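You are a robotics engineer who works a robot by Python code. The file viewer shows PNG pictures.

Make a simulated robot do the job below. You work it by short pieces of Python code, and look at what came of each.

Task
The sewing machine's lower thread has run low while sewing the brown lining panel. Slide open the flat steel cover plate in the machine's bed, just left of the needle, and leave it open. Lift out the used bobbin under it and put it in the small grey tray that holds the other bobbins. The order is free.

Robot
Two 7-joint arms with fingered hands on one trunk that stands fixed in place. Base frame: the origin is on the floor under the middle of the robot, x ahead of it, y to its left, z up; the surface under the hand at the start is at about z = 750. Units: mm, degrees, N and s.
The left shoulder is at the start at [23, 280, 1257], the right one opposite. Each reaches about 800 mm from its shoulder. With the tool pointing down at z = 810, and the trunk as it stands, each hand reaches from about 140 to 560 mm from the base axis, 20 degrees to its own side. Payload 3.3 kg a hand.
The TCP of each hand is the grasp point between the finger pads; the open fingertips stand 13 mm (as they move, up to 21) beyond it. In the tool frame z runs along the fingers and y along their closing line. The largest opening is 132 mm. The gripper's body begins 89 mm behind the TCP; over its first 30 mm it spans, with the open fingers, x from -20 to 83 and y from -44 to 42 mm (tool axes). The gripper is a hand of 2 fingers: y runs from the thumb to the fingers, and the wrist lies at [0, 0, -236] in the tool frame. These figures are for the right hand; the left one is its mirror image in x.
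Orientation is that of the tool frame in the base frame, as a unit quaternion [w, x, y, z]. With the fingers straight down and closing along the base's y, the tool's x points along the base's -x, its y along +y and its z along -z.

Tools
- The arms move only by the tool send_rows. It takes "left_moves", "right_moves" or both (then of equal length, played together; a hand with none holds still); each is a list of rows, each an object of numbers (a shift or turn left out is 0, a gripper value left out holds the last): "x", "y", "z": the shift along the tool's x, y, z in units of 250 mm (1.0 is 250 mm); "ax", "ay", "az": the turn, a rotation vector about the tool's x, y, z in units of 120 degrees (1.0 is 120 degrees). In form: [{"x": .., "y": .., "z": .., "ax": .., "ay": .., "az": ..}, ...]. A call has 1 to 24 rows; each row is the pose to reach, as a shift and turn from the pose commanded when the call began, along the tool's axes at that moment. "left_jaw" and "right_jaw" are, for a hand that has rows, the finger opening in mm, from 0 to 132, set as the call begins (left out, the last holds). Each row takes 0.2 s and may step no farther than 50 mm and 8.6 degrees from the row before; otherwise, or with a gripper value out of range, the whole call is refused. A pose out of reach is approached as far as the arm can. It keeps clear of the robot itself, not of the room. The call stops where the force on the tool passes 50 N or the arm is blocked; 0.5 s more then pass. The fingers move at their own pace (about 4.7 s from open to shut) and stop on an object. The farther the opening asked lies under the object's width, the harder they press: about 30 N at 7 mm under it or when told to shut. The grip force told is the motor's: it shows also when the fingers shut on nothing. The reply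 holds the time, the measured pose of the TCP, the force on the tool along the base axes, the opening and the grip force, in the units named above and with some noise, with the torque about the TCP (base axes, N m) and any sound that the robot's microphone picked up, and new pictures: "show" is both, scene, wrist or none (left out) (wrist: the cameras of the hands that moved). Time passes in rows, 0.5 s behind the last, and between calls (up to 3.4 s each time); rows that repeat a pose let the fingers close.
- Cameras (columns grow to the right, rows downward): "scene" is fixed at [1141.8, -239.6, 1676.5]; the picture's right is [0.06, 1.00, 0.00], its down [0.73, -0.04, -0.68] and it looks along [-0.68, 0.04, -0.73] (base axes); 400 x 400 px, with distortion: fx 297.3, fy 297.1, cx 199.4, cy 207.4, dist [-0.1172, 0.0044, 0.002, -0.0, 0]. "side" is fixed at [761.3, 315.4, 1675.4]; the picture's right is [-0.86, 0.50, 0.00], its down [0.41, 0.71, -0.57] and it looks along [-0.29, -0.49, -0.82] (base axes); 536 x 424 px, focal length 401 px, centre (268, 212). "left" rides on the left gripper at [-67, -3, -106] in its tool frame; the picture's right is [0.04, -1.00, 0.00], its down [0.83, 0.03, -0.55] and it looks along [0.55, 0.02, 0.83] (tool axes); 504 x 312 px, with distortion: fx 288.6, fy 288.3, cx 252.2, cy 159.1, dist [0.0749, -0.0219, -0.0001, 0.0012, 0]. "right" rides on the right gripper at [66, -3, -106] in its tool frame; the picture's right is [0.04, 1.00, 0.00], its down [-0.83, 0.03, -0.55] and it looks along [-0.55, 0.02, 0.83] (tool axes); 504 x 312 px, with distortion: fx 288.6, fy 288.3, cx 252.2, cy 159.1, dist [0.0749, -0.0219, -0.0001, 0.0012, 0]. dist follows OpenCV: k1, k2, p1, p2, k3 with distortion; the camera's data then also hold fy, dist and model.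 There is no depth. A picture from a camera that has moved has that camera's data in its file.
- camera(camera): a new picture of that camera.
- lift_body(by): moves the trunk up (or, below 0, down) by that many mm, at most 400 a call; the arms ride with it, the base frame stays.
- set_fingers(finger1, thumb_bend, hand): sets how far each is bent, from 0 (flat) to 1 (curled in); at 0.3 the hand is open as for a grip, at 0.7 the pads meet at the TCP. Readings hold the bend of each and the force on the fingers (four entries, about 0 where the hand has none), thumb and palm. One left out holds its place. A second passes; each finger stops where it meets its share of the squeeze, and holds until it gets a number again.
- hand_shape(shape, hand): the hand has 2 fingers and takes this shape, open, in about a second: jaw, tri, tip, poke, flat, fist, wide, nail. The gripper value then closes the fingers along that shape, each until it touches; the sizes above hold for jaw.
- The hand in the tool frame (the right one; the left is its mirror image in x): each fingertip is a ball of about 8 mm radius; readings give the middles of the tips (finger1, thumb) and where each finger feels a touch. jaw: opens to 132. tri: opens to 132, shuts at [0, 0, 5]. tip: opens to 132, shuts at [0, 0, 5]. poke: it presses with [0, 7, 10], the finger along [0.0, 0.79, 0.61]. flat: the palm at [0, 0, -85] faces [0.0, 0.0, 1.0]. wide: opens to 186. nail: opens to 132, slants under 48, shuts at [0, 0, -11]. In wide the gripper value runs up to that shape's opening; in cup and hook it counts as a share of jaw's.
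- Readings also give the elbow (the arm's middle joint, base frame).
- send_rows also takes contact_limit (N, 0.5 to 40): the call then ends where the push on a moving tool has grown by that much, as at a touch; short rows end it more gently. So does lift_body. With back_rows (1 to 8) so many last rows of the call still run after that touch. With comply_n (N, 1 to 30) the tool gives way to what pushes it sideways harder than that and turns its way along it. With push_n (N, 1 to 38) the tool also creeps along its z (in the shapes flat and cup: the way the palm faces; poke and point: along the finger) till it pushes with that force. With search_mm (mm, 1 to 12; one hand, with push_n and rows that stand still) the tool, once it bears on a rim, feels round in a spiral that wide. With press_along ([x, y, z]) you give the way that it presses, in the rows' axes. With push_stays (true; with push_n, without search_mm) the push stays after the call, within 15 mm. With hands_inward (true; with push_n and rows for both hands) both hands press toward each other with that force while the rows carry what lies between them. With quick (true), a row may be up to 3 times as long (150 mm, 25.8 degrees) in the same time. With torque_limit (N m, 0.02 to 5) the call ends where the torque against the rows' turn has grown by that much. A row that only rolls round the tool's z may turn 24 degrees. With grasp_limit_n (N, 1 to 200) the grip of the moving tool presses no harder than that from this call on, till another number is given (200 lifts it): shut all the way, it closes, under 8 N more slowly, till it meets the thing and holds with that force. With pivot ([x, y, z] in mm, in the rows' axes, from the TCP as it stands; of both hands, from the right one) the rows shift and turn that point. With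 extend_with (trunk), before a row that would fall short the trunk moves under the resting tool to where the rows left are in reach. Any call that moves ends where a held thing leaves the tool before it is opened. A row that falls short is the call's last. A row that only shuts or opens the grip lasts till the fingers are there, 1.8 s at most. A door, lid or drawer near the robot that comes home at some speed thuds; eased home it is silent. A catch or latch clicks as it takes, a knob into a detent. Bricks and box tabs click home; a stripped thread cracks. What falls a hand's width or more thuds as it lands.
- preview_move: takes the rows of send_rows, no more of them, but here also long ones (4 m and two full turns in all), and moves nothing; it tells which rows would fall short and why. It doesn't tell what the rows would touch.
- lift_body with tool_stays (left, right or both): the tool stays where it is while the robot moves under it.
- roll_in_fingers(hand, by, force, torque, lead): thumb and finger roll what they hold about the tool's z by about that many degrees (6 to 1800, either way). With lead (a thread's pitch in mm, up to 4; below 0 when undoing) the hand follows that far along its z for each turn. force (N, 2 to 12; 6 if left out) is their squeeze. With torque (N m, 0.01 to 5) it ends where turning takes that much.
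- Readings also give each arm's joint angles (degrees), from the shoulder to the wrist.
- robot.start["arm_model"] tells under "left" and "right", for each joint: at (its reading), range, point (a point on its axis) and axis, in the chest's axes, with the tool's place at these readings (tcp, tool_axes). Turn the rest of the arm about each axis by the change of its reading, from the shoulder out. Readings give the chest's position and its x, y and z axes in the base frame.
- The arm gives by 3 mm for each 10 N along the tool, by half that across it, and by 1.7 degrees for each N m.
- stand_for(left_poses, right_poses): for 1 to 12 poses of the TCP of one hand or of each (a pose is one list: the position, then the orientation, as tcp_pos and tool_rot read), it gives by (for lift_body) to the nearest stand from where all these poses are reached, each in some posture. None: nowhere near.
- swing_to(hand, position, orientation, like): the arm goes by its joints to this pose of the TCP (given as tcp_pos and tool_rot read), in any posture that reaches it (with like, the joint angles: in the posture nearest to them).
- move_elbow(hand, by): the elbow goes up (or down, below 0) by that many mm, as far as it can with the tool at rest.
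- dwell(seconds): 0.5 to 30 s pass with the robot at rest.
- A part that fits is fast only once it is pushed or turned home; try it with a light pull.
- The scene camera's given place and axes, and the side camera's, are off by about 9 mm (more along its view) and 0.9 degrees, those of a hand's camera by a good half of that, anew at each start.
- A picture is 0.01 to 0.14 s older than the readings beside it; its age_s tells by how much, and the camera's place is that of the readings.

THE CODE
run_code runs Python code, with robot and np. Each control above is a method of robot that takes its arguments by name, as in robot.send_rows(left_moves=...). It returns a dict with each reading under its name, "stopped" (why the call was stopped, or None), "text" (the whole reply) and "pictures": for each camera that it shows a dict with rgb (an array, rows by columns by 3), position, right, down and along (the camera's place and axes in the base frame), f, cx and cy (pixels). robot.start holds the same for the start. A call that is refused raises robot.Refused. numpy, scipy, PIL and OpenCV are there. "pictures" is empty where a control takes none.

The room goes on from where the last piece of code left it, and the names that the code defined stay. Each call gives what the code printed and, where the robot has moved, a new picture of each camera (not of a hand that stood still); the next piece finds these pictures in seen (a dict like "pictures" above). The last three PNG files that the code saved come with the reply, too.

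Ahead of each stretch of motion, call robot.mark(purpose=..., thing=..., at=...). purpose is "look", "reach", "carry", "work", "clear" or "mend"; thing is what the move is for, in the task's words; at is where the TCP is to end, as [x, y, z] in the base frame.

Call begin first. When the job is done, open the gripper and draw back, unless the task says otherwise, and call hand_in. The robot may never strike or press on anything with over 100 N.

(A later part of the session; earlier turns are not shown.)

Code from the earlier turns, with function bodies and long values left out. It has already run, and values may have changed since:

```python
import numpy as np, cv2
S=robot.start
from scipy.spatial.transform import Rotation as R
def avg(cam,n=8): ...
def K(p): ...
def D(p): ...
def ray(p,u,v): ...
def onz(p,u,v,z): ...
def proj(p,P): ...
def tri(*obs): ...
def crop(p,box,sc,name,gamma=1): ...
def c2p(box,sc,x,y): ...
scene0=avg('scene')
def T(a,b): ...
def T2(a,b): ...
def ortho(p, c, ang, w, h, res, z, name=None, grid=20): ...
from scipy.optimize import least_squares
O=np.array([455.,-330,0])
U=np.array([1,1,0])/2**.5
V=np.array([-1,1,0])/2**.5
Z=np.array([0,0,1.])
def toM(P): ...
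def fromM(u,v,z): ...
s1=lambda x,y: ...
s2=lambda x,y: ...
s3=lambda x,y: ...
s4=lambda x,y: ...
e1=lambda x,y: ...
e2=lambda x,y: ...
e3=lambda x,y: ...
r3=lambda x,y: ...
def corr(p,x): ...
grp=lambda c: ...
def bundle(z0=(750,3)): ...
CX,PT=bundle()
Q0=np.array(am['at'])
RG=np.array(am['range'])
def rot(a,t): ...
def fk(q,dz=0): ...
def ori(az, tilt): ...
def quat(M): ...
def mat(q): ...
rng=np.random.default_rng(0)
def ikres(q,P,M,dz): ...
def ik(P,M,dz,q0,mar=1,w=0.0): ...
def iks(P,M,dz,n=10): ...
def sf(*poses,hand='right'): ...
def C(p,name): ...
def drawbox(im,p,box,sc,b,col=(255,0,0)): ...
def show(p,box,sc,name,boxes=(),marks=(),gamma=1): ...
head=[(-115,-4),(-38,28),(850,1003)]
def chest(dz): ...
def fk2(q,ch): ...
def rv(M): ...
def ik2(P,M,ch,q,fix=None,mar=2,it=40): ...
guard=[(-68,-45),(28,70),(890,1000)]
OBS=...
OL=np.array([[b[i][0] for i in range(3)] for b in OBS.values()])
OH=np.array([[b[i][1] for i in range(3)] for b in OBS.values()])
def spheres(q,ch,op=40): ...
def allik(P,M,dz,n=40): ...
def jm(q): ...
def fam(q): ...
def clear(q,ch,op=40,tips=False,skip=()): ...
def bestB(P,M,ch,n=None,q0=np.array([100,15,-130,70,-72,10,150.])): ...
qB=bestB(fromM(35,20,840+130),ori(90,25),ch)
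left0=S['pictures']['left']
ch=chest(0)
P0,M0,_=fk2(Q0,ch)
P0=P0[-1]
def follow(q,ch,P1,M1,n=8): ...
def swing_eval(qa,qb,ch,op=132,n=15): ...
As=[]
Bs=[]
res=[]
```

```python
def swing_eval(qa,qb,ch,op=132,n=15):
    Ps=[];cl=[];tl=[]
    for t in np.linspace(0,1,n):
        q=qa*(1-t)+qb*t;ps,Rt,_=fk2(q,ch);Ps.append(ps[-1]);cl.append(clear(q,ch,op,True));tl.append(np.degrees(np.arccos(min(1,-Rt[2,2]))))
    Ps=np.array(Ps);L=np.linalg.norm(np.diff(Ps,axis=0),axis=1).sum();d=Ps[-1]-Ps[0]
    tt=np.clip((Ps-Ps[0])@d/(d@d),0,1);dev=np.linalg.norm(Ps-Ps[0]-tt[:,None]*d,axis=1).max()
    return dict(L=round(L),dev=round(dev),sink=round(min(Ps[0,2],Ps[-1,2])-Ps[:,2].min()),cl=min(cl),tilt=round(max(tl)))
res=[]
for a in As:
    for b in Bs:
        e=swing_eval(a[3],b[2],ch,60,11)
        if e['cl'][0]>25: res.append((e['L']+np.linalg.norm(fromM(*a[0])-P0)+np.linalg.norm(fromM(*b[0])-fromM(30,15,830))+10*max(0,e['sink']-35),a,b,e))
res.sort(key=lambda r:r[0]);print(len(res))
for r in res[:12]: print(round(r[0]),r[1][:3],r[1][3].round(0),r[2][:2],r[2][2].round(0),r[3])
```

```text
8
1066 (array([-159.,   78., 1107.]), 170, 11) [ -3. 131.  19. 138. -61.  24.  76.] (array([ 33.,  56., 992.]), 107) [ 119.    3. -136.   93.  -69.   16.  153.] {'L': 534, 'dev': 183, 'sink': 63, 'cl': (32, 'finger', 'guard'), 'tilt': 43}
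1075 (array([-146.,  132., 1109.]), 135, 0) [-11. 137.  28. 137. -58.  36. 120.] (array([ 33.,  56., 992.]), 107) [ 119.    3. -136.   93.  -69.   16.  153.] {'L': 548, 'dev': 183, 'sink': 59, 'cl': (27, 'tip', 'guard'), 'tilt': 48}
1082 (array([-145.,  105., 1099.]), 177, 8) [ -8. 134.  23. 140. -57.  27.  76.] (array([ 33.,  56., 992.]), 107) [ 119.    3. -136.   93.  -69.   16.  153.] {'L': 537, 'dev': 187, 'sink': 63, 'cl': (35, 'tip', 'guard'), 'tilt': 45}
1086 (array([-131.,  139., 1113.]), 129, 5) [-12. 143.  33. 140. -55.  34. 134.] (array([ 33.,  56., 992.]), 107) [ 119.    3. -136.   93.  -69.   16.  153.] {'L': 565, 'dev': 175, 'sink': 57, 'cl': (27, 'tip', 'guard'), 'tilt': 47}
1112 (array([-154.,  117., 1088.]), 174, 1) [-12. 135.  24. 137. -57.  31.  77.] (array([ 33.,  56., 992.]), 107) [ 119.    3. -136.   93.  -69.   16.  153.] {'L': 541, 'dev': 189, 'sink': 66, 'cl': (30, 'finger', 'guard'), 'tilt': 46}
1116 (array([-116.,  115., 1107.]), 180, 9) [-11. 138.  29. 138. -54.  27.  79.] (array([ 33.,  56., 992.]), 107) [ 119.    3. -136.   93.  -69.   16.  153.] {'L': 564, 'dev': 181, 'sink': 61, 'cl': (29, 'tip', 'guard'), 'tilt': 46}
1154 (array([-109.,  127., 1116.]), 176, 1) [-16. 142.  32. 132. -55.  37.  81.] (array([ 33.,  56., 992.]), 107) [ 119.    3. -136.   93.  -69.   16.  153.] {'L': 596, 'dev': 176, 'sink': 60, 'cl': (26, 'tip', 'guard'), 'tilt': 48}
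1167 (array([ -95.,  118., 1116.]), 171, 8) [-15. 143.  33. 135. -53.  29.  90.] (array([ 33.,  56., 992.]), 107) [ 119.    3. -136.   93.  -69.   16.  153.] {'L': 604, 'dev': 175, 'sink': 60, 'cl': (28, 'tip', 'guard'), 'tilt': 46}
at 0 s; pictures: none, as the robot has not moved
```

```python
from scipy.optimize import minimize
def dists(q,ch,op=40,tips=True,skip=()):
    L=[l for l in spheres(q,ch,op) if l[2] not in skip]
    if tips:
        ps,Rt,_=fk2(q,ch);L+=[(ps[-1]+Rt@[0,s*(op/2+8),5],9,'tip') for s in (-1,1)]
    c=np.array([l[0] for l in L])-O;c=np.stack([c@U,c@V,c[:,2]],1);r=np.array([l[1] for l in L])
    return (np.linalg.norm(np.maximum(0,np.maximum(OL[None]-c[:,None],c[:,None]-OH[None])),axis=2)-r[:,None]).min(1)
Pend=fromM(40,30,960);Mend=ori(100,25)
def cost(qm):
    out=[];Pp,Mp=P0,M0
    for t in np.linspace(0,1,9)[1:]:
        q=Q0*(1-t)+qm*t;ps,Rt,_=fk2(q,ch)
        out+=list((ps[-1]-Pp)*8**.5)+list(rv(Rt@Mp.T)*150*8**.5);Pp,Mp=ps[-1],Rt
        out+=list(15*np.maximum(0,min(35,10+60*t)-dists(q,ch,132)))
    out+=list(Pend-Pp)+list(rv(Mend@Mp.T)*150)
    return np.array(out)
for j2max,j1min in ((70,20),(70,60),(60,80),(50,90)):
    lo=RG[:,0]+8;hi=RG[:,1]-8;hi[1]=j2max;lo[0]=j1min
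    s=least_squares(cost,np.clip([90,55,-90,125,-70,0,90],lo+1,hi-1),bounds=(lo,hi),max_nfev=60)
    qm=s.x;print(j2max,j1min,qm.round(0),round(s.cost),swing_eval(Q0,qm,ch))
    for t in np.linspace(0,1,7):
        q=Q0*(1-t)+qm*t;ps,Rt,_=fk2(q,ch);print('   ',round(t,2),toM(ps[-1]),Rt[:,2].round(2),Rt[:,0].round(2),clear(q,ch,132,True),ps[3].round(0))
```

```text
70 20 [121.  70. -90. 135. -76.  33. 135.] 104309 {'L': 228, 'dev': 21, 'sink': 0, 'cl': (10, 'tip', 'winder'), 'tilt': 36}
    0.0 [-197.8   52.3 1035.9] [ 0. -0. -1.] [-1. -0. -0.] (10, 'tip', 'winder') [ 101. -512. 1418.]
    0.17 [-214.1   56.9 1046.1] [ 0.1   0.13 -0.99] [-0.92  0.39 -0.04] (9, 'tip', 'winder') [  38. -541. 1388.]
    0.33 [-193.9   78.8 1044.5] [ 0.17  0.31 -0.94] [-0.78  0.63  0.07] (31, 'tip', 'arm') [  10. -561. 1337.]
    0.5 [-150.1  108.2 1049.5] [ 0.18  0.47 -0.86] [-0.68  0.7   0.24] (72, 'finger', 'arm') [  19. -571. 1289.]
    0.67 [-105.8  139.7 1065.8] [ 0.14  0.56 -0.82] [-0.63  0.69  0.37] (99, 'tip', 'tens') [  57. -571. 1264.]
    0.83 [ -78.4  164.3 1086.7] [ 0.07  0.55 -0.83] [-0.59  0.7   0.4 ] (125, 'tip', 'tens') [ 103. -561. 1276.]
    1.0 [ -73.6  169.6 1107.2] [ 0.06  0.42 -0.91] [-0.53  0.78  0.33] (143, 'tip', 'guard') [ 134. -544. 1321.]
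70 60 [120.  70. -88. 135. -76.  33. 135.] 104106 {'L': 228, 'dev': 21, 'sink': 0, 'cl': (10, 'tip', 'winder'), 'tilt': 35}
    0.0 [-197.8   52.3 1035.9] [ 0. -0. -1.] [-1. -0. -0.] (10, 'tip', 'winder') [ 101. -512. 1418.]
    0.17 [-213.8   57.  1046. ] [ 0.1   0.13 -0.99] [-0.92  0.39 -0.04] (9, 'tip', 'winder') [  38. -541. 1388.]
    0.33 [-193.6   78.9 1044.5] [ 0.16  0.31 -0.94] [-0.78  0.63  0.07] (31, 'tip', 'arm') [  10. -561. 1337.]
    0.5 [-150.1  108.3 1049.4] [ 0.18  0.47 -0.86] [-0.68  0.7   0.24] (73, 'finger', 'arm') [  20. -571. 1289.]
    0.67 [-105.8  139.9 1065.6] [ 0.14  0.56 -0.82] [-0.63  0.69  0.36] (99, 'tip', 'tens') [  57. -571. 1264.]
    0.83 [ -78.1  164.8 1086.4] [ 0.08  0.55 -0.83] [-0.59  0.7   0.4 ] (125, 'tip', 'tens') [ 103. -561. 1275.]
    1.0 [ -72.7  170.9 1106.6] [ 0.06  0.42 -0.91] [-0.53  0.78  0.33] (144, 'tip', 'guard') [ 134. -544. 1319.]
60 80 [135.  60. -94. 136. -76.  32. 137.] 121092 {'L': 269, 'dev': 34, 'sink': 0, 'cl': (10, 'tip', 'winder'), 'tilt': 38}
    0.0 [-197.8   52.3 1035.9] [ 0. -0. -1.] [-1. -0. -0.] (10, 'tip', 'winder') [ 101. -512. 1418.]
    0.17 [-205.7   56.9 1048.6] [ 0.13  0.16 -0.98] [-0.91  0.4  -0.05] (9, 'tip', 'winder') [  34. -545. 1381.]
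    0.33 [-170.9   80.4 1052.2] [ 0.21  0.36 -0.91] [-0.79  0.61  0.06] (32, 'tip', 'arm') [  12. -565. 1321.]
    0.5 [-114.6  113.4 1068.2] [ 0.22  0.52 -0.82] [-0.74  0.64  0.21] (74, 'tip', 'tens') [  37. -572. 1274.]
    0.67 [ -66.7  149.  1096. ] [ 0.17  0.59 -0.79] [-0.73  0.61  0.3 ] (100, 'tip', 'tens') [  89. -565. 1265.]
    0.83 [ -44.4  172.  1123.7] [ 0.14  0.51 -0.85] [-0.72  0.64  0.27] (135, 'tip', 'guard') [ 136. -547. 1304.]
    1.0 [ -48.8  165.7 1151. ] [ 0.2   0.3  -0.93] [-0.64  0.76  0.11] (158, 'tip', 'guard') [ 147. -518. 1375.]
50 90 [137.  50. -96. 136. -76.  33. 148.] 145229 {'L': 294, 'dev': 41, 'sink': 0, 'cl': (5, 'tip', 'winder'), 'tilt': 39}
    0.0 [-197.8   52.3 1035.9] [ 0. -0. -1.] [-1. -0. -0.] (10, 'tip', 'winder') [ 101. -512. 1418.]
    0.17 [-201.    62.  1043.9] [ 0.12  0.19 -0.97] [-0.9   0.43 -0.03] (7, 'tip', 'winder') [  34. -549. 1373.]
    0.33 [-156.4   92.3 1046.3] [ 0.2   0.41 -0.89] [-0.77  0.62  0.12] (44, 'tip', 'arm') [  21. -568. 1307.]
    0.5 [ -93.3  133.9 1065.4] [ 0.17  0.58 -0.8 ] [-0.72  0.63  0.3 ] (79, 'tip', 'tens') [  59. -571. 1261.]
    0.67 [ -46.9  176.9 1094.5] [ 0.09  0.61 -0.79] [-0.71  0.59  0.38] (126, 'tip', 'tens') [ 122. -556. 1263.]
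    0.83 [ -31.7  199.4 1118.6] [ 0.06  0.47 -0.88] [-0.69  0.65  0.31] (157, 'tip', 'guard') [ 170. -526. 1318.]
    1.0 [ -43.7  181.4 1143.8] [ 0.16  0.19 -0.97] [-0.58  0.81  0.06] (171, 'tip', 'guard') [ 171. -485. 1405.]
at 0 s; pictures: none, as the robot has not moved
```

```python
last=S
def pose(r=None):
    r=r or last;return np.array(r['right_tcp_pos']),mat(r['right_tool_rot'])
def chs(r=None):
    r=r or last;return np.array(r['chest position']),np.array(r['chest axes']).T
def qs_(r=None): return np.array((r or last)['right_joint angles'])
def mkrows(poses,start=None):
    Pa,Ma=start or pose();rows=[]
    for P,M in poses:
        d=Ma.T@(P-Pa)/250;w=np.degrees(R.from_matrix(Ma.T@M).as_rotvec())/120
        rows.append(dict(zip(('x','y','z','ax','ay','az'),map(float,np.r_[d,w]))))
    return rows
def line(P1,M1,step=30,ang=7,start=None,n=None,ease=False):
    Pa,Ma=start or pose();w=R.from_matrix(M1@Ma.T).as_rotvec()
    n=n or int(max(1,np.ceil(np.linalg.norm(P1-Pa)/step),np.ceil(np.degrees(np.linalg.norm(w))/ang)))
    ts=np.linspace(0,1,n+1)[1:]
    if ease: ts=.5*ts+.5*(3*ts**2-2*ts**3)
    return [(Pa+(P1-Pa)*t,R.from_rotvec(w*t).as_matrix()@Ma) for t in ts]
def rep(r):
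    global last
    last=r;P,M=pose(r)
    print('t',r['t'],'stopped',r['stopped'],'tcp',P,'M',toM(P),'az',round(np.degrees(np.arctan2(M[1,0],M[0,0])),1),'tilt',round(np.degrees(np.arccos(min(1,-M[2,2]))),1),'yz',round(np.degrees(np.arcsin(M[2,1])),1))
    print('  F',r['right_wrist_force'],'T',r['right_torque'],'w',r['right_grip_width'],'gf',r['right_gripper_force'],'ff',r['right_finger forces'],'tips',r['right_fingertips'])
    print('  q',qs_(r),'chest',r['chest position'],r['chest axes'][0],'clear',clear(qs_(r),chs(r),r['right_grip_width'],skip=('finger',)),'fkerr',(fk2(qs_(r),chs(r))[0][-1]-P).round(1))
P1=fromM(-168,92,1062)
rows=mkrows(line(P1,ori(165,0),n=3))
print(robot.preview_move(right_moves=rows)['text'])
robot.mark(purpose='reach',thing='steel cover plate',at=[454,-320,765])
rep(robot.send_rows(right_moves=rows,right_jaw=50))
```

```text
every row is in reach
right fingertips at the last pose, as now bent (base frame): [[288.0, -312.0, 1058.0], [250.0, -455.0, 1058.0]]
t 1.2 stopped None tcp [ 270.6 -384.5 1061.5] M [-168.9   91.9 1061.5] az 165.1 tilt 0.1 yz 0.1
  F [0.7, -0.2, -0.4] T [-0.01, 0.0, 0.0] w 70.9 gf 0.0 ff [0.0, 0.0, 0.0, 0.0, 0.0, 0.0] tips [[-0.4, 37.0, 4.9], [0.6, -46.6, 4.4]]
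  q [-14.9 131.2  18.8 134.4 -59.2  25.9  79.4] chest [8.7, -1.3, 1256.5] [0.9999, 0.0, -0.016] clear (137, 'body', 'pin') fkerr [-2.1  1.4  1.4]
at 1 s; pictures: scene, right, side
```

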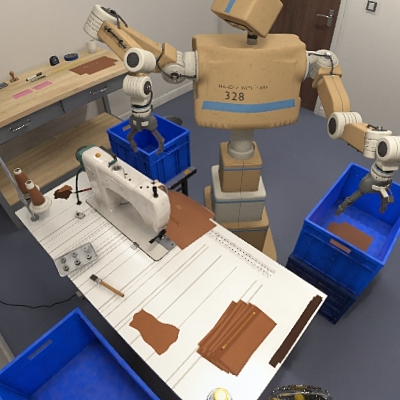

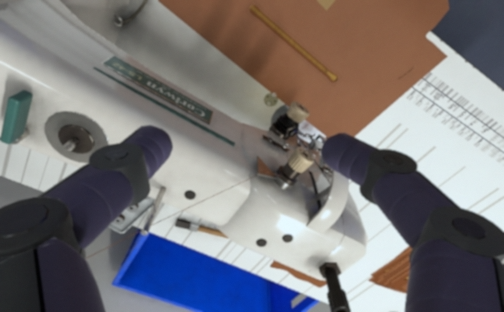

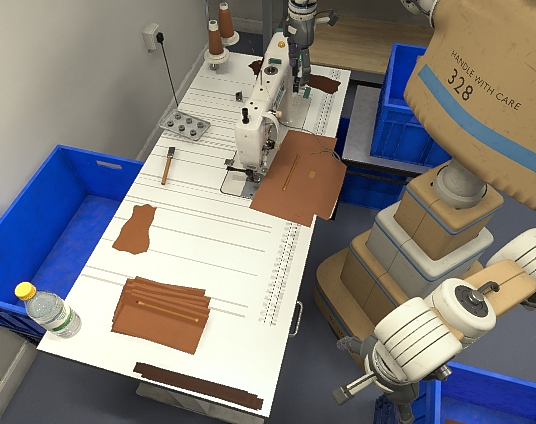

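```python
right1=avg('right',3);side1=avg('side',6);scene1=avg('scene',6)
ch=chs();qa=qs_();Pa,Ma,_=fk2(qa,ch);Pa=Pa[-1]
Pend=fromM(40,40,975);Mend=ori(100,24)
def legs(qlist,op=50,n=6):
    out=[];Pp,Mp=Pa,Ma
    for a,b in zip(qlist[:-1],qlist[1:]):
        for t in np.linspace(0,1,n+1)[1:]:
            q=a*(1-t)+b*t;ps,Rt,_=fk2(q,ch)
            out+=list((ps[-1]-Pp)*3)+list(rv(Rt@Mp.T)*150*3);Pp,Mp=ps[-1],Rt
            out+=list(10*np.maximum(0,30-dists(q,ch,op)))
    return out,Pp,Mp
def cost(x):
    out,Pp,Mp=legs([qa,x[:7],x[7:]])
    return np.array(out+list(30*(Pend-Pp))+list(rv(Mend@Mp.T)*6000))
lo=np.r_[RG[:,0]+8,RG[:,0]+6];hi=np.r_[RG[:,1]-8,RG[:,1]-6];hi[1]=70
s=least_squares(cost,np.clip([121,68,-90,133,-74,33,135,119,3,-136,93,-69,16,153],lo+1,hi-1),bounds=(lo,hi),max_nfev=50)
qm,qB=s.x[:7],s.x[7:];print(qm.round(1),qB.round(1),swing_eval(qa,qm,ch,50),swing_eval(qm,qB,ch,50))
for a,b in ((qa,qm),(qm,qB)):
    for t in np.linspace(0,1,7):
        q=a*(1-t)+b*t;ps,Rt,_=fk2(q,ch);print('   ',round(t,2),toM(ps[-1]),Rt[:,2].round(2),Rt[:,0].round(2),clear(q,ch,50,True),ps[3].round(0),ps[5].round(0))
```

```text
[ 98.9  70.  -84.1 135.5 -76.    4.4 120.5] [ 110.4    5.4 -129.5   80.1  -78.    13.9  148. ] {'L': 214, 'dev': 42, 'sink': 9, 'cl': (30, 'tip', 'guard'), 'tilt': 27} {'L': 166, 'dev': 45, 'sink': 17, 'cl': (25, 'tip', 'head'), 'tilt': 24}
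    0.0 [-169.4   94.4 1062.9] [ 0.  0. -1.] [-0.97  0.26 -0.  ] (64, 'tip', 'arm') [ 103. -493. 1441.] [ 268. -383. 1299.]
    0.17 [-196.9   70.4 1064.3] [ 0.12  0.07 -0.99] [-0.82  0.57 -0.06] (53, 'tip', 'winder') [  43. -529. 1409.] [ 237. -437. 1298.]
    0.33 [-196.9   69.3 1048.1] [ 0.21  0.18 -0.96] [-0.67  0.75 -0.01] (41, 'tip', 'arm') [  13. -555. 1357.] [ 217. -463. 1275.]
    0.5 [-168.1   81.1 1029. ] [ 0.25  0.29 -0.92] [-0.57  0.81  0.1 ] (43, 'tip', 'arm') [  17. -569. 1302.] [ 219. -460. 1247.]
    0.67 [-124.    98.6 1018.5] [ 0.26  0.37 -0.89] [-0.56  0.81  0.18] (34, 'tip', 'guard') [  50. -571. 1263.] [ 237. -435. 1229.]
    0.83 [ -82.5  113.  1018.5] [ 0.24  0.38 -0.89] [-0.58  0.79  0.17] (37, 'tip', 'guard') [ 100. -563. 1254.] [ 259. -397. 1230.]
    1.0 [ -56.2  112.1 1027. ] [ 0.26  0.29 -0.92] [-0.62  0.78  0.07] (42, 'tip', 'guard') [ 148. -544. 1278.] [ 275. -358. 1245.]
    0.0 [ -56.2  112.1 1027. ] [ 0.26  0.29 -0.92] [-0.62  0.78  0.07] (42, 'tip', 'guard') [ 148. -544. 1278.] [ 275. -358. 1245.]
    0.17 [ -35.3  116.2 1006.1] [ 0.14  0.24 -0.96] [-0.56  0.82  0.12] (44, 'finger', 'guard') [ 195. -516. 1287.] [ 314. -330. 1233.]
    0.33 [-19.6 115.3 985.7] [ 0.05  0.16 -0.99] [-0.5   0.86  0.11] (40, 'finger', 'guard') [ 234. -480. 1298.] [ 348. -299. 1219.]
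    0.5 [ -7.3 107.3 968.9] [-0.01  0.04 -1.  ] [-0.43  0.9   0.04] (34, 'finger', 'guard') [ 266. -437. 1309.] [ 376. -268. 1205.]
    0.67 [  4.5  91.1 959.2] [-0.02 -0.1  -0.99] [-0.35  0.93 -0.09] (28, 'finger', 'guard') [ 288. -389. 1320.] [ 400. -238. 1194.]
    0.83 [ 19.2  67.9 960.2] [ 0.   -0.25 -0.97] [-0.26  0.93 -0.25] (28, 'finger', 'guard') [ 301. -338. 1331.] [ 420. -208. 1189.]
    1.0 [ 40.3  41.  975.1] [ 0.07 -0.4  -0.91] [-0.16  0.9  -0.4 ] (25, 'tip', 'head') [ 305. -286. 1339.] [ 437. -178. 1191.]
at 2 s; pictures: none, as the robot has not moved
```

```python
qm=np.array([108,68,-87,135,-76,13,125.])
print(swing_eval(qa,qm,ch,50),swing_eval(qm,qB,ch,50))
ps,Rt,_=fk2(qm,ch);print(toM(ps[-1]))
def swing(P,M,like):
    return robot.swing_to(hand='right',position=[float(v) for v in P],orientation=[float(v) for v in quat(M)],like=[float(v) for v in like])
if swing_eval(qa,qm,ch,50)['cl'][0]>=30:
    r=swing(ps[-1],Rt,qm);rep(r);print(r['text'])
```

```text
{'L': 210, 'dev': 35, 'sink': 19, 'cl': (51, 'tip', 'arm'), 'tilt': 31} {'L': 172, 'dev': 35, 'sink': 6, 'cl': (25, 'tip', 'head'), 'tilt': 24}
[ -49.8  127.9 1057.9]
t 6.1 stopped None tcp [ 328.9 -274.3 1058.4] M [ -49.8  128.6 1058.4] az 128.4 tilt 22.6 yz 21.2
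  F [0.6, -0.9, 0.3] T [-0.01, -0.02, 0.02] w 50.1 gf 0.1 ff [0.1, 0.0, 0.1, 0.1, 0.0, 0.0] tips [[-0.5, 33.5, 5.1], [0.1, -33.6, 3.5]]
  q [112.4  67.9 -91.6 135.9 -74.3  13.5 126.2] chest [8.8, -1.2, 1256.8] [0.9999, 0.0, -0.0161] clear (144, 'body', 'guard') fkerr [-2.5  1.2  2. ]
t: 6.1
left_tcp_pos: [557.5, 280.6, 1014.7]
left_tool_rot: [-0.002, 0.0, 1.0, 0.001]
left_wrist_force: [-0.3, -0.7, -0.3]
left_torque: [-0.02, 0.01, 0.0]
left_grip_width: 131.9
left_gripper_force: 0.1
left_shape: jaw
left_bend: [0.3, 0.3]
left_finger forces: [0.0, 0.1, 0.0, 0.0, 0.0, 0.1]
left_fingertips: [[-0.2, 73.8, 5.0], [-0.5, -75.5, 5.2]]
left_joint angles: [66.1, 0.1, -0.7, 50.6, 1.4, -116.0, 89.0]
left_elbow: [298.8, 279.5, 1162.4]
right_tcp_pos: [328.9, -274.3, 1058.4]
right_tool_rot: [0.022, 0.438, 0.877, 0.195]
right_wrist_force: [0.6, -0.9, 0.3]
right_torque: [-0.01, -0.02, 0.02]
right_grip_width: 50.1
right_gripper_force: 0.1
right_shape: jaw
right_bend: [0.55, 0.54]
right_finger forces: [0.1, 0.0, 0.1, 0.1, 0.0, 0.0]
right_fingertips: [[-0.5, 33.5, 5.1], [0.1, -33.6, 3.5]]
right_joint angles: [112.4, 67.9, -91.6, 135.9, -74.3, 13.5, 126.2]
right_elbow: [147.7, -537.3, 1307.0]
trunk travel left (down, up): [-538.0, 222.0]
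chest position: [8.8, -1.2, 1256.8]
chest axes: [[0.9999, 0.0, -0.0161], [0.0, 1.0, 0.001], [0.0161, -0.001, 0.9999]]
at 6 s; pictures: scene, right, side
```

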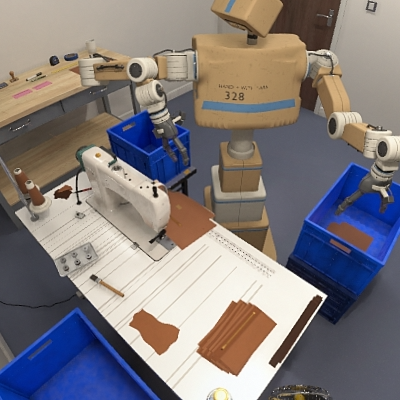

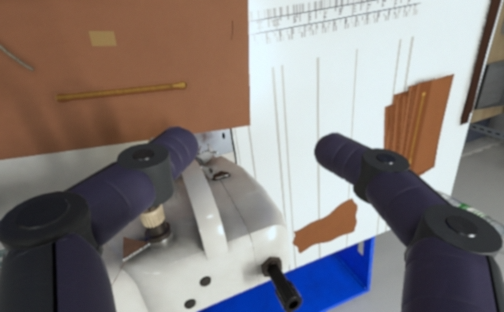

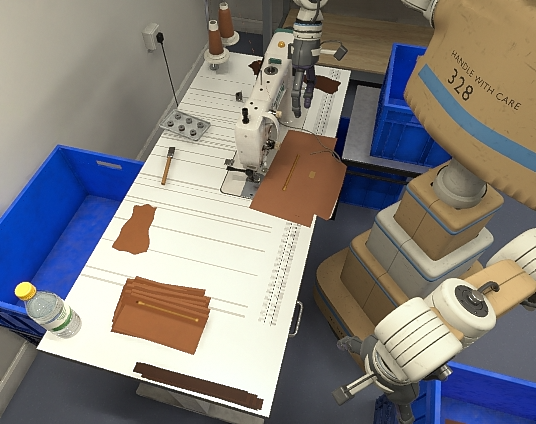

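```python
right2=avg('right',3)
def simrows(poses,q=None,ch=None,op=50,fix=None):
    q=qs_() if q is None else q;ch=ch or chs();out=[]
    for P,M in poses:
        q,e=ik2(P,M,ch,q,fix=fix);out.append((clear(q,ch,op,True),round(e,1),q.round(0)))
    return out
Pend=fromM(42,42,975);Mend=ori(100,24)
ps_=line(Pend,Mend,n=8,ease=True)
sim=simrows(ps_)
for s_ in sim: print(s_)
rows=mkrows(ps_);pv=robot.preview_move(right_moves=rows);print(pv['text'],pv.keys())
if pv['text'].startswith('every row') and min(s_[0][0] for s_ in sim)>=22:
    rep(robot.send_rows(right_moves=rows))
```

```text
((59, 'tip', 'guard'), np.float64(0.0), array([112.,  63., -93., 133., -76.,  11., 129.]))
((47, 'tip', 'guard'), np.float64(0.0), array([111.,  56., -95., 130., -79.,   7., 134.]))
((33, 'tip', 'guard'), np.float64(0.0), array([110.,  48., -97., 125., -82.,   4., 139.]))
((20, 'tip', 'guard'), np.float64(0.1), array([ 112.,   39., -105.,  117.,  -82.,    3.,  144.]))
((20, 'tip', 'guard'), np.float64(0.0), array([ 112.,   29., -111.,  108.,  -82.,    3.,  147.]))
((30, 'finger', 'guard'), np.float64(0.0), array([ 111.,   20., -116.,   98.,  -82.,    5.,  148.]))
((30, 'tip', 'head'), np.float64(0.0), array([ 110.,   12., -121.,   87.,  -82.,    8.,  147.]))
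((27, 'tip', 'head'), np.float64(0.0), array([ 108.,    6., -125.,   78.,  -82.,   11.,  146.]))
every row is in reach
right fingertips at the last pose, as now bent (base frame): [[489.0, -267.0, 971.0], [423.0, -279.0, 971.0]] dict_keys(['stopped', 'text', 'every row is in reach', 'right fingertips at the last pose, as now bent (base frame)', 'pictures'])
at 6 s; pictures: scene, side
```

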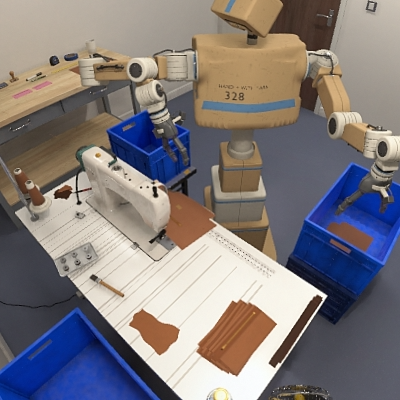

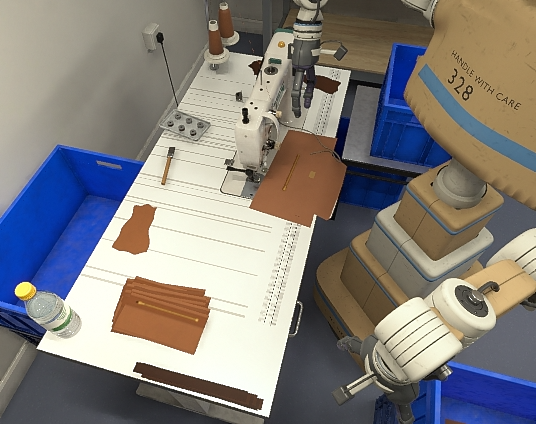

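```python
ps_=[(P+np.sin(np.pi*(i+1)/8)*(7*U+7*V+7*Z),M) for i,(P,M) in enumerate(line(Pend,Mend,n=8,ease=True))]
print(min(s_[0] for s_ in simrows(ps_)))
rep(robot.send_rows(right_moves=mkrows(ps_)))
right3=avg('right',3)
show(C(right3,'r'),(0,0,504,312),3,'a.png',[head,guard],[PT['nub']])
```

```text
(27, 'tip', 'head')
t 8.8 stopped None tcp [ 456.8 -270.7  974.2] M [ 43.2  40.7 974.2] az 99.7 tilt 24.1 yz 0.2
  F [-0.9, 0.4, -0.6] T [-0.02, -0.01, 0.0] w 50.1 gf 0.0 ff [0.0, 0.1, 0.0, 0.0, 0.0, 0.0] tips [[-0.5, 33.5, 5.1], [0.1, -33.6, 3.5]]
  q [ 110.9    5.2 -129.3   80.8  -78.4   13.7  149. ] chest [8.8, 1.5, 1256.4] [0.9999, 0.0001, -0.0171] clear (88, 'body', 'head') fkerr [-2.9  1.8  4.1]
at 9 s; pictures: scene, right, side, a.png
```

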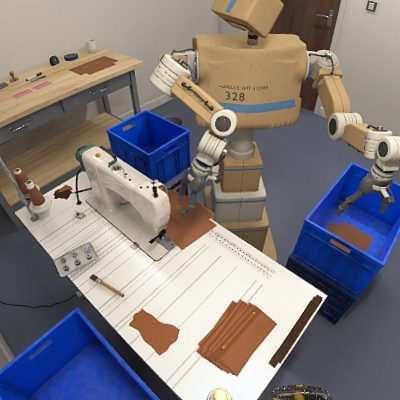

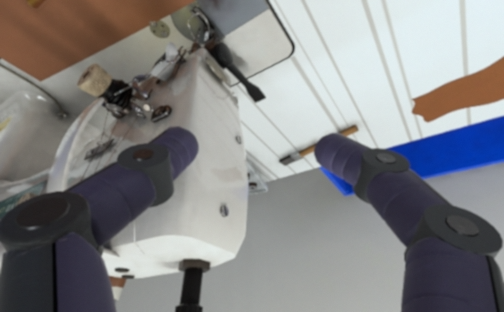

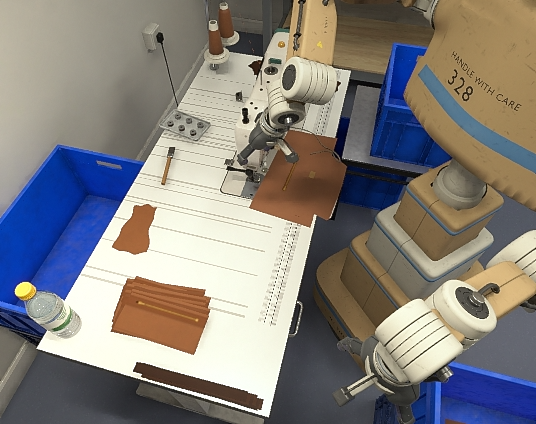

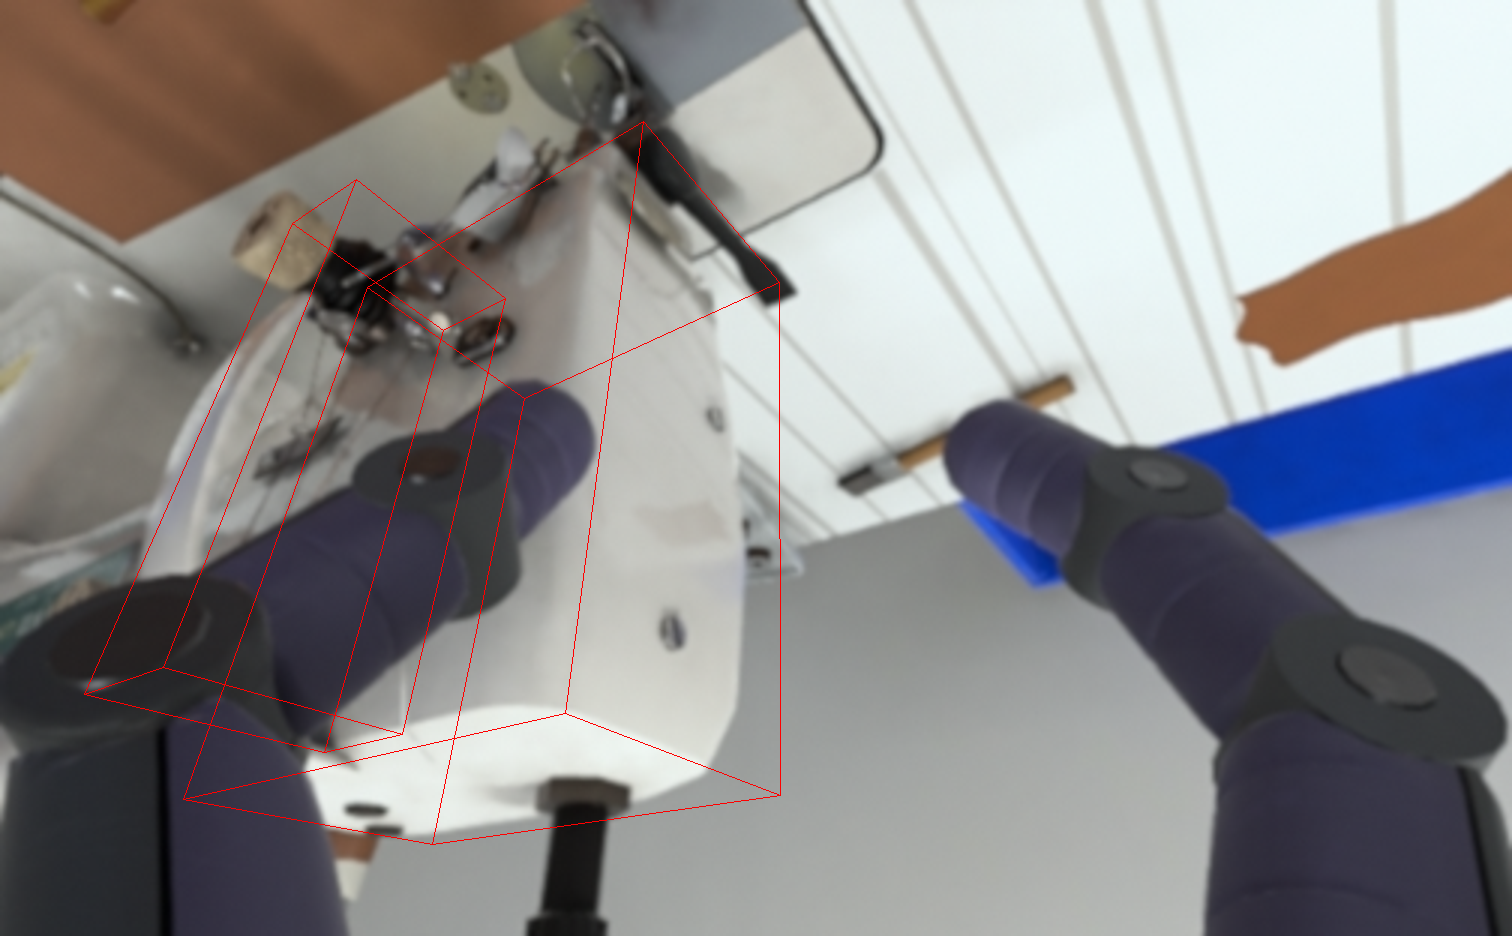

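```python
c=chs();print([clear(qs_(),(c[0]-[0,0,d],c[1]),50,True) for d in (0,50,100,150)])
r=robot.lift_body(by=-150);rep(r);print(r['left_tcp_pos'],r['left_wrist_force'])
right4=avg('right',5);side4=avg('side',6);scene4=avg('scene',6)
show(C(right4,'r'),(0,0,504,312),3,'a.png',[head],[PT['nub']])
ortho(C(right4,'r'),(455,-330),45,200,200,.2,752.5,'b.png',20);
```

```text
[(29, 'tip', 'head'), (29, 'tip', 'head'), (29, 'tip', 'head'), (37, 'tip', 'head')]
t 11.2 stopped None tcp [ 455.8 -271.8  825.5] M [ 41.7  40.6 825.5] az 99.7 tilt 24.2 yz 0.5
  F [0.3, 0.0, 0.0] T [-0.01, 0.04, 0.01] w 50.1 gf 0.1 ff [0.1, 0.1, 0.0, 0.1, 0.0, 0.0] tips [[-0.5, 33.5, 5.1], [0.1, -33.6, 3.5]]
  q [ 110.9    8.3 -122.3   83.   -84.3    8.8  149.4] chest [18.0, 0.1, 1106.9] [0.9981, 0.0, -0.0615] clear (57, 'body', 'head') fkerr [-2.6  1.8  2.9]
[557.6, 280.1, 844.8] [-0.6, 0.5, 0.1]
at 11 s; pictures: scene, right, left, side, a.png, b.png
```

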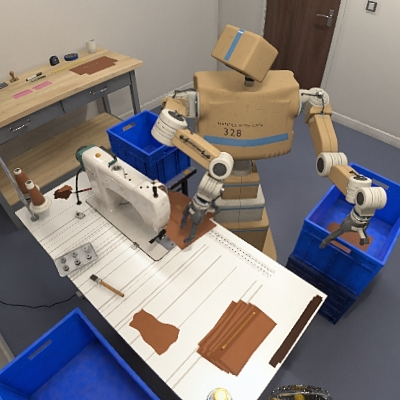

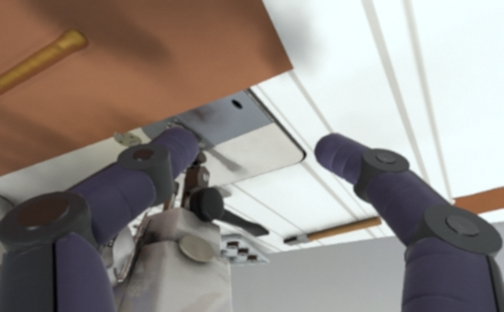

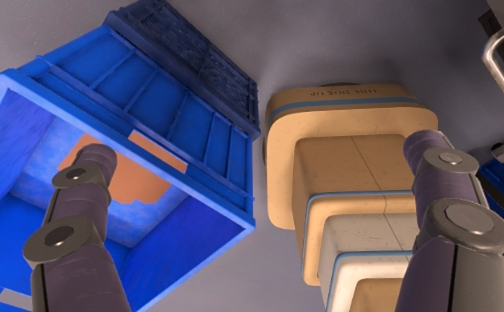

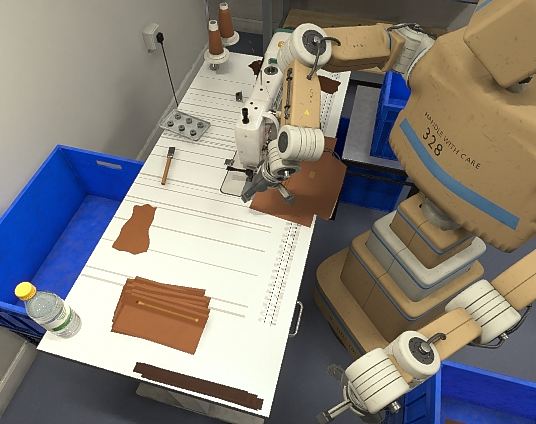

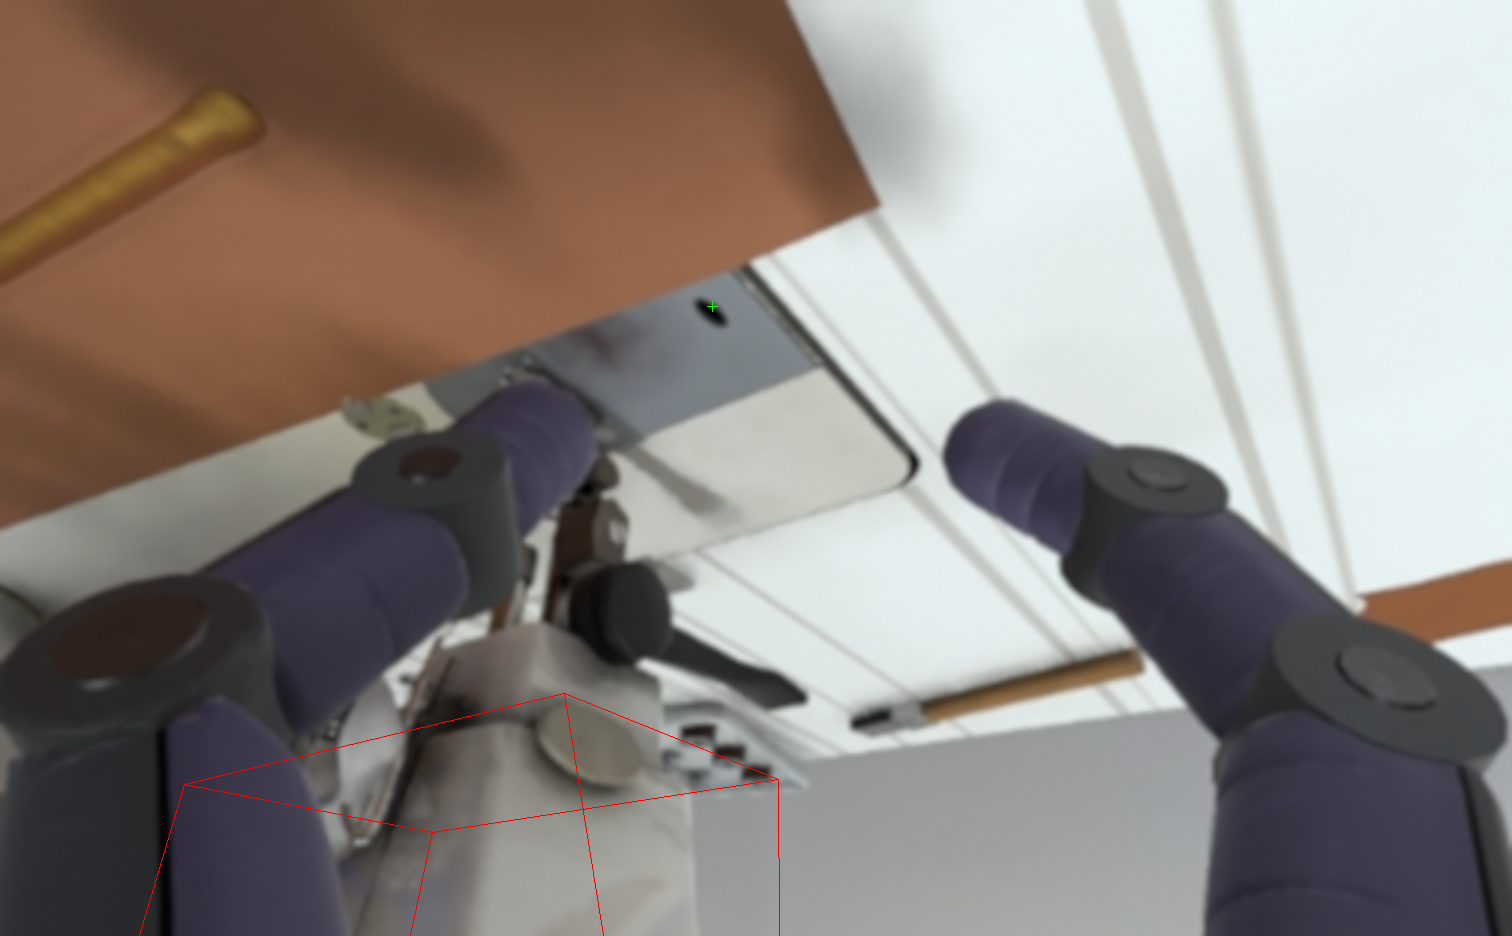

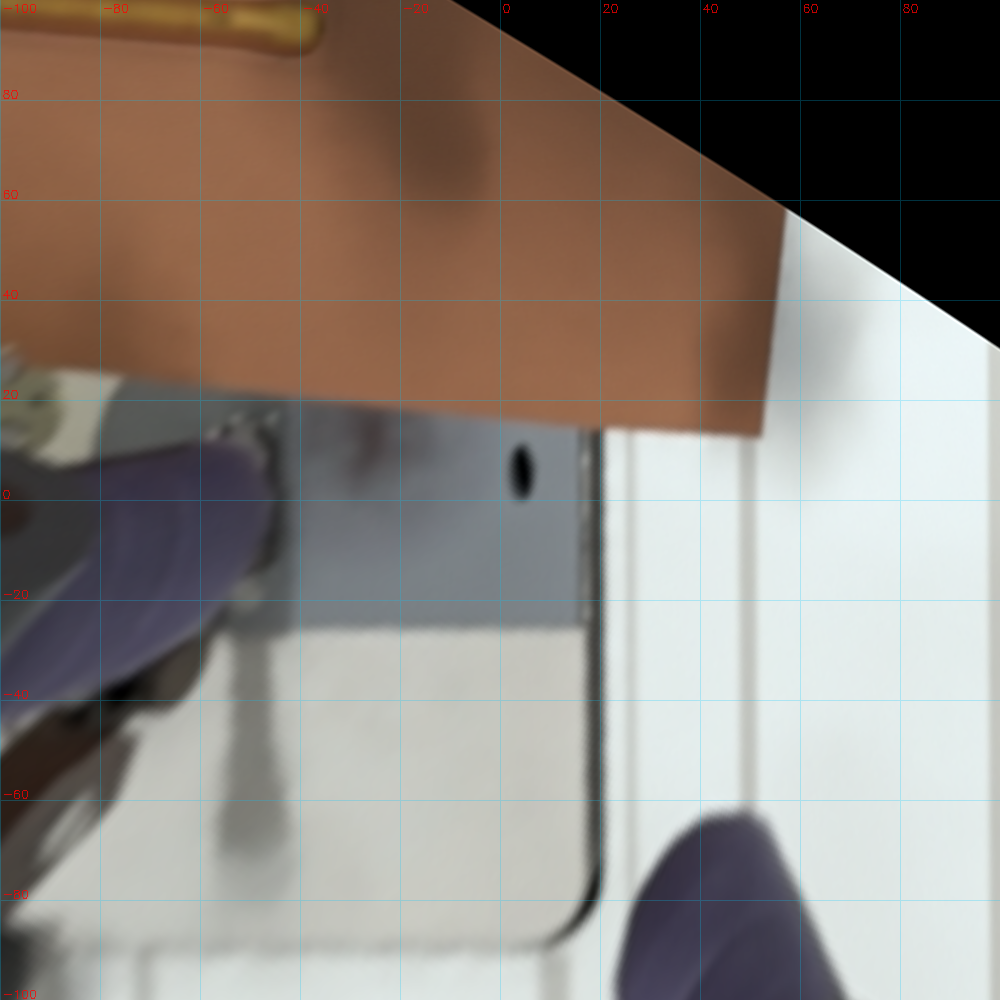

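```python
crop(right1,(0,0,504,312),3,'a.png');crop(right2,(0,0,504,312),3,'b.png');crop(right4,(110,50,320,280),5,'c.png',.8)
```

```text
at 11 s; pictures: a.png, b.png, c.png
```

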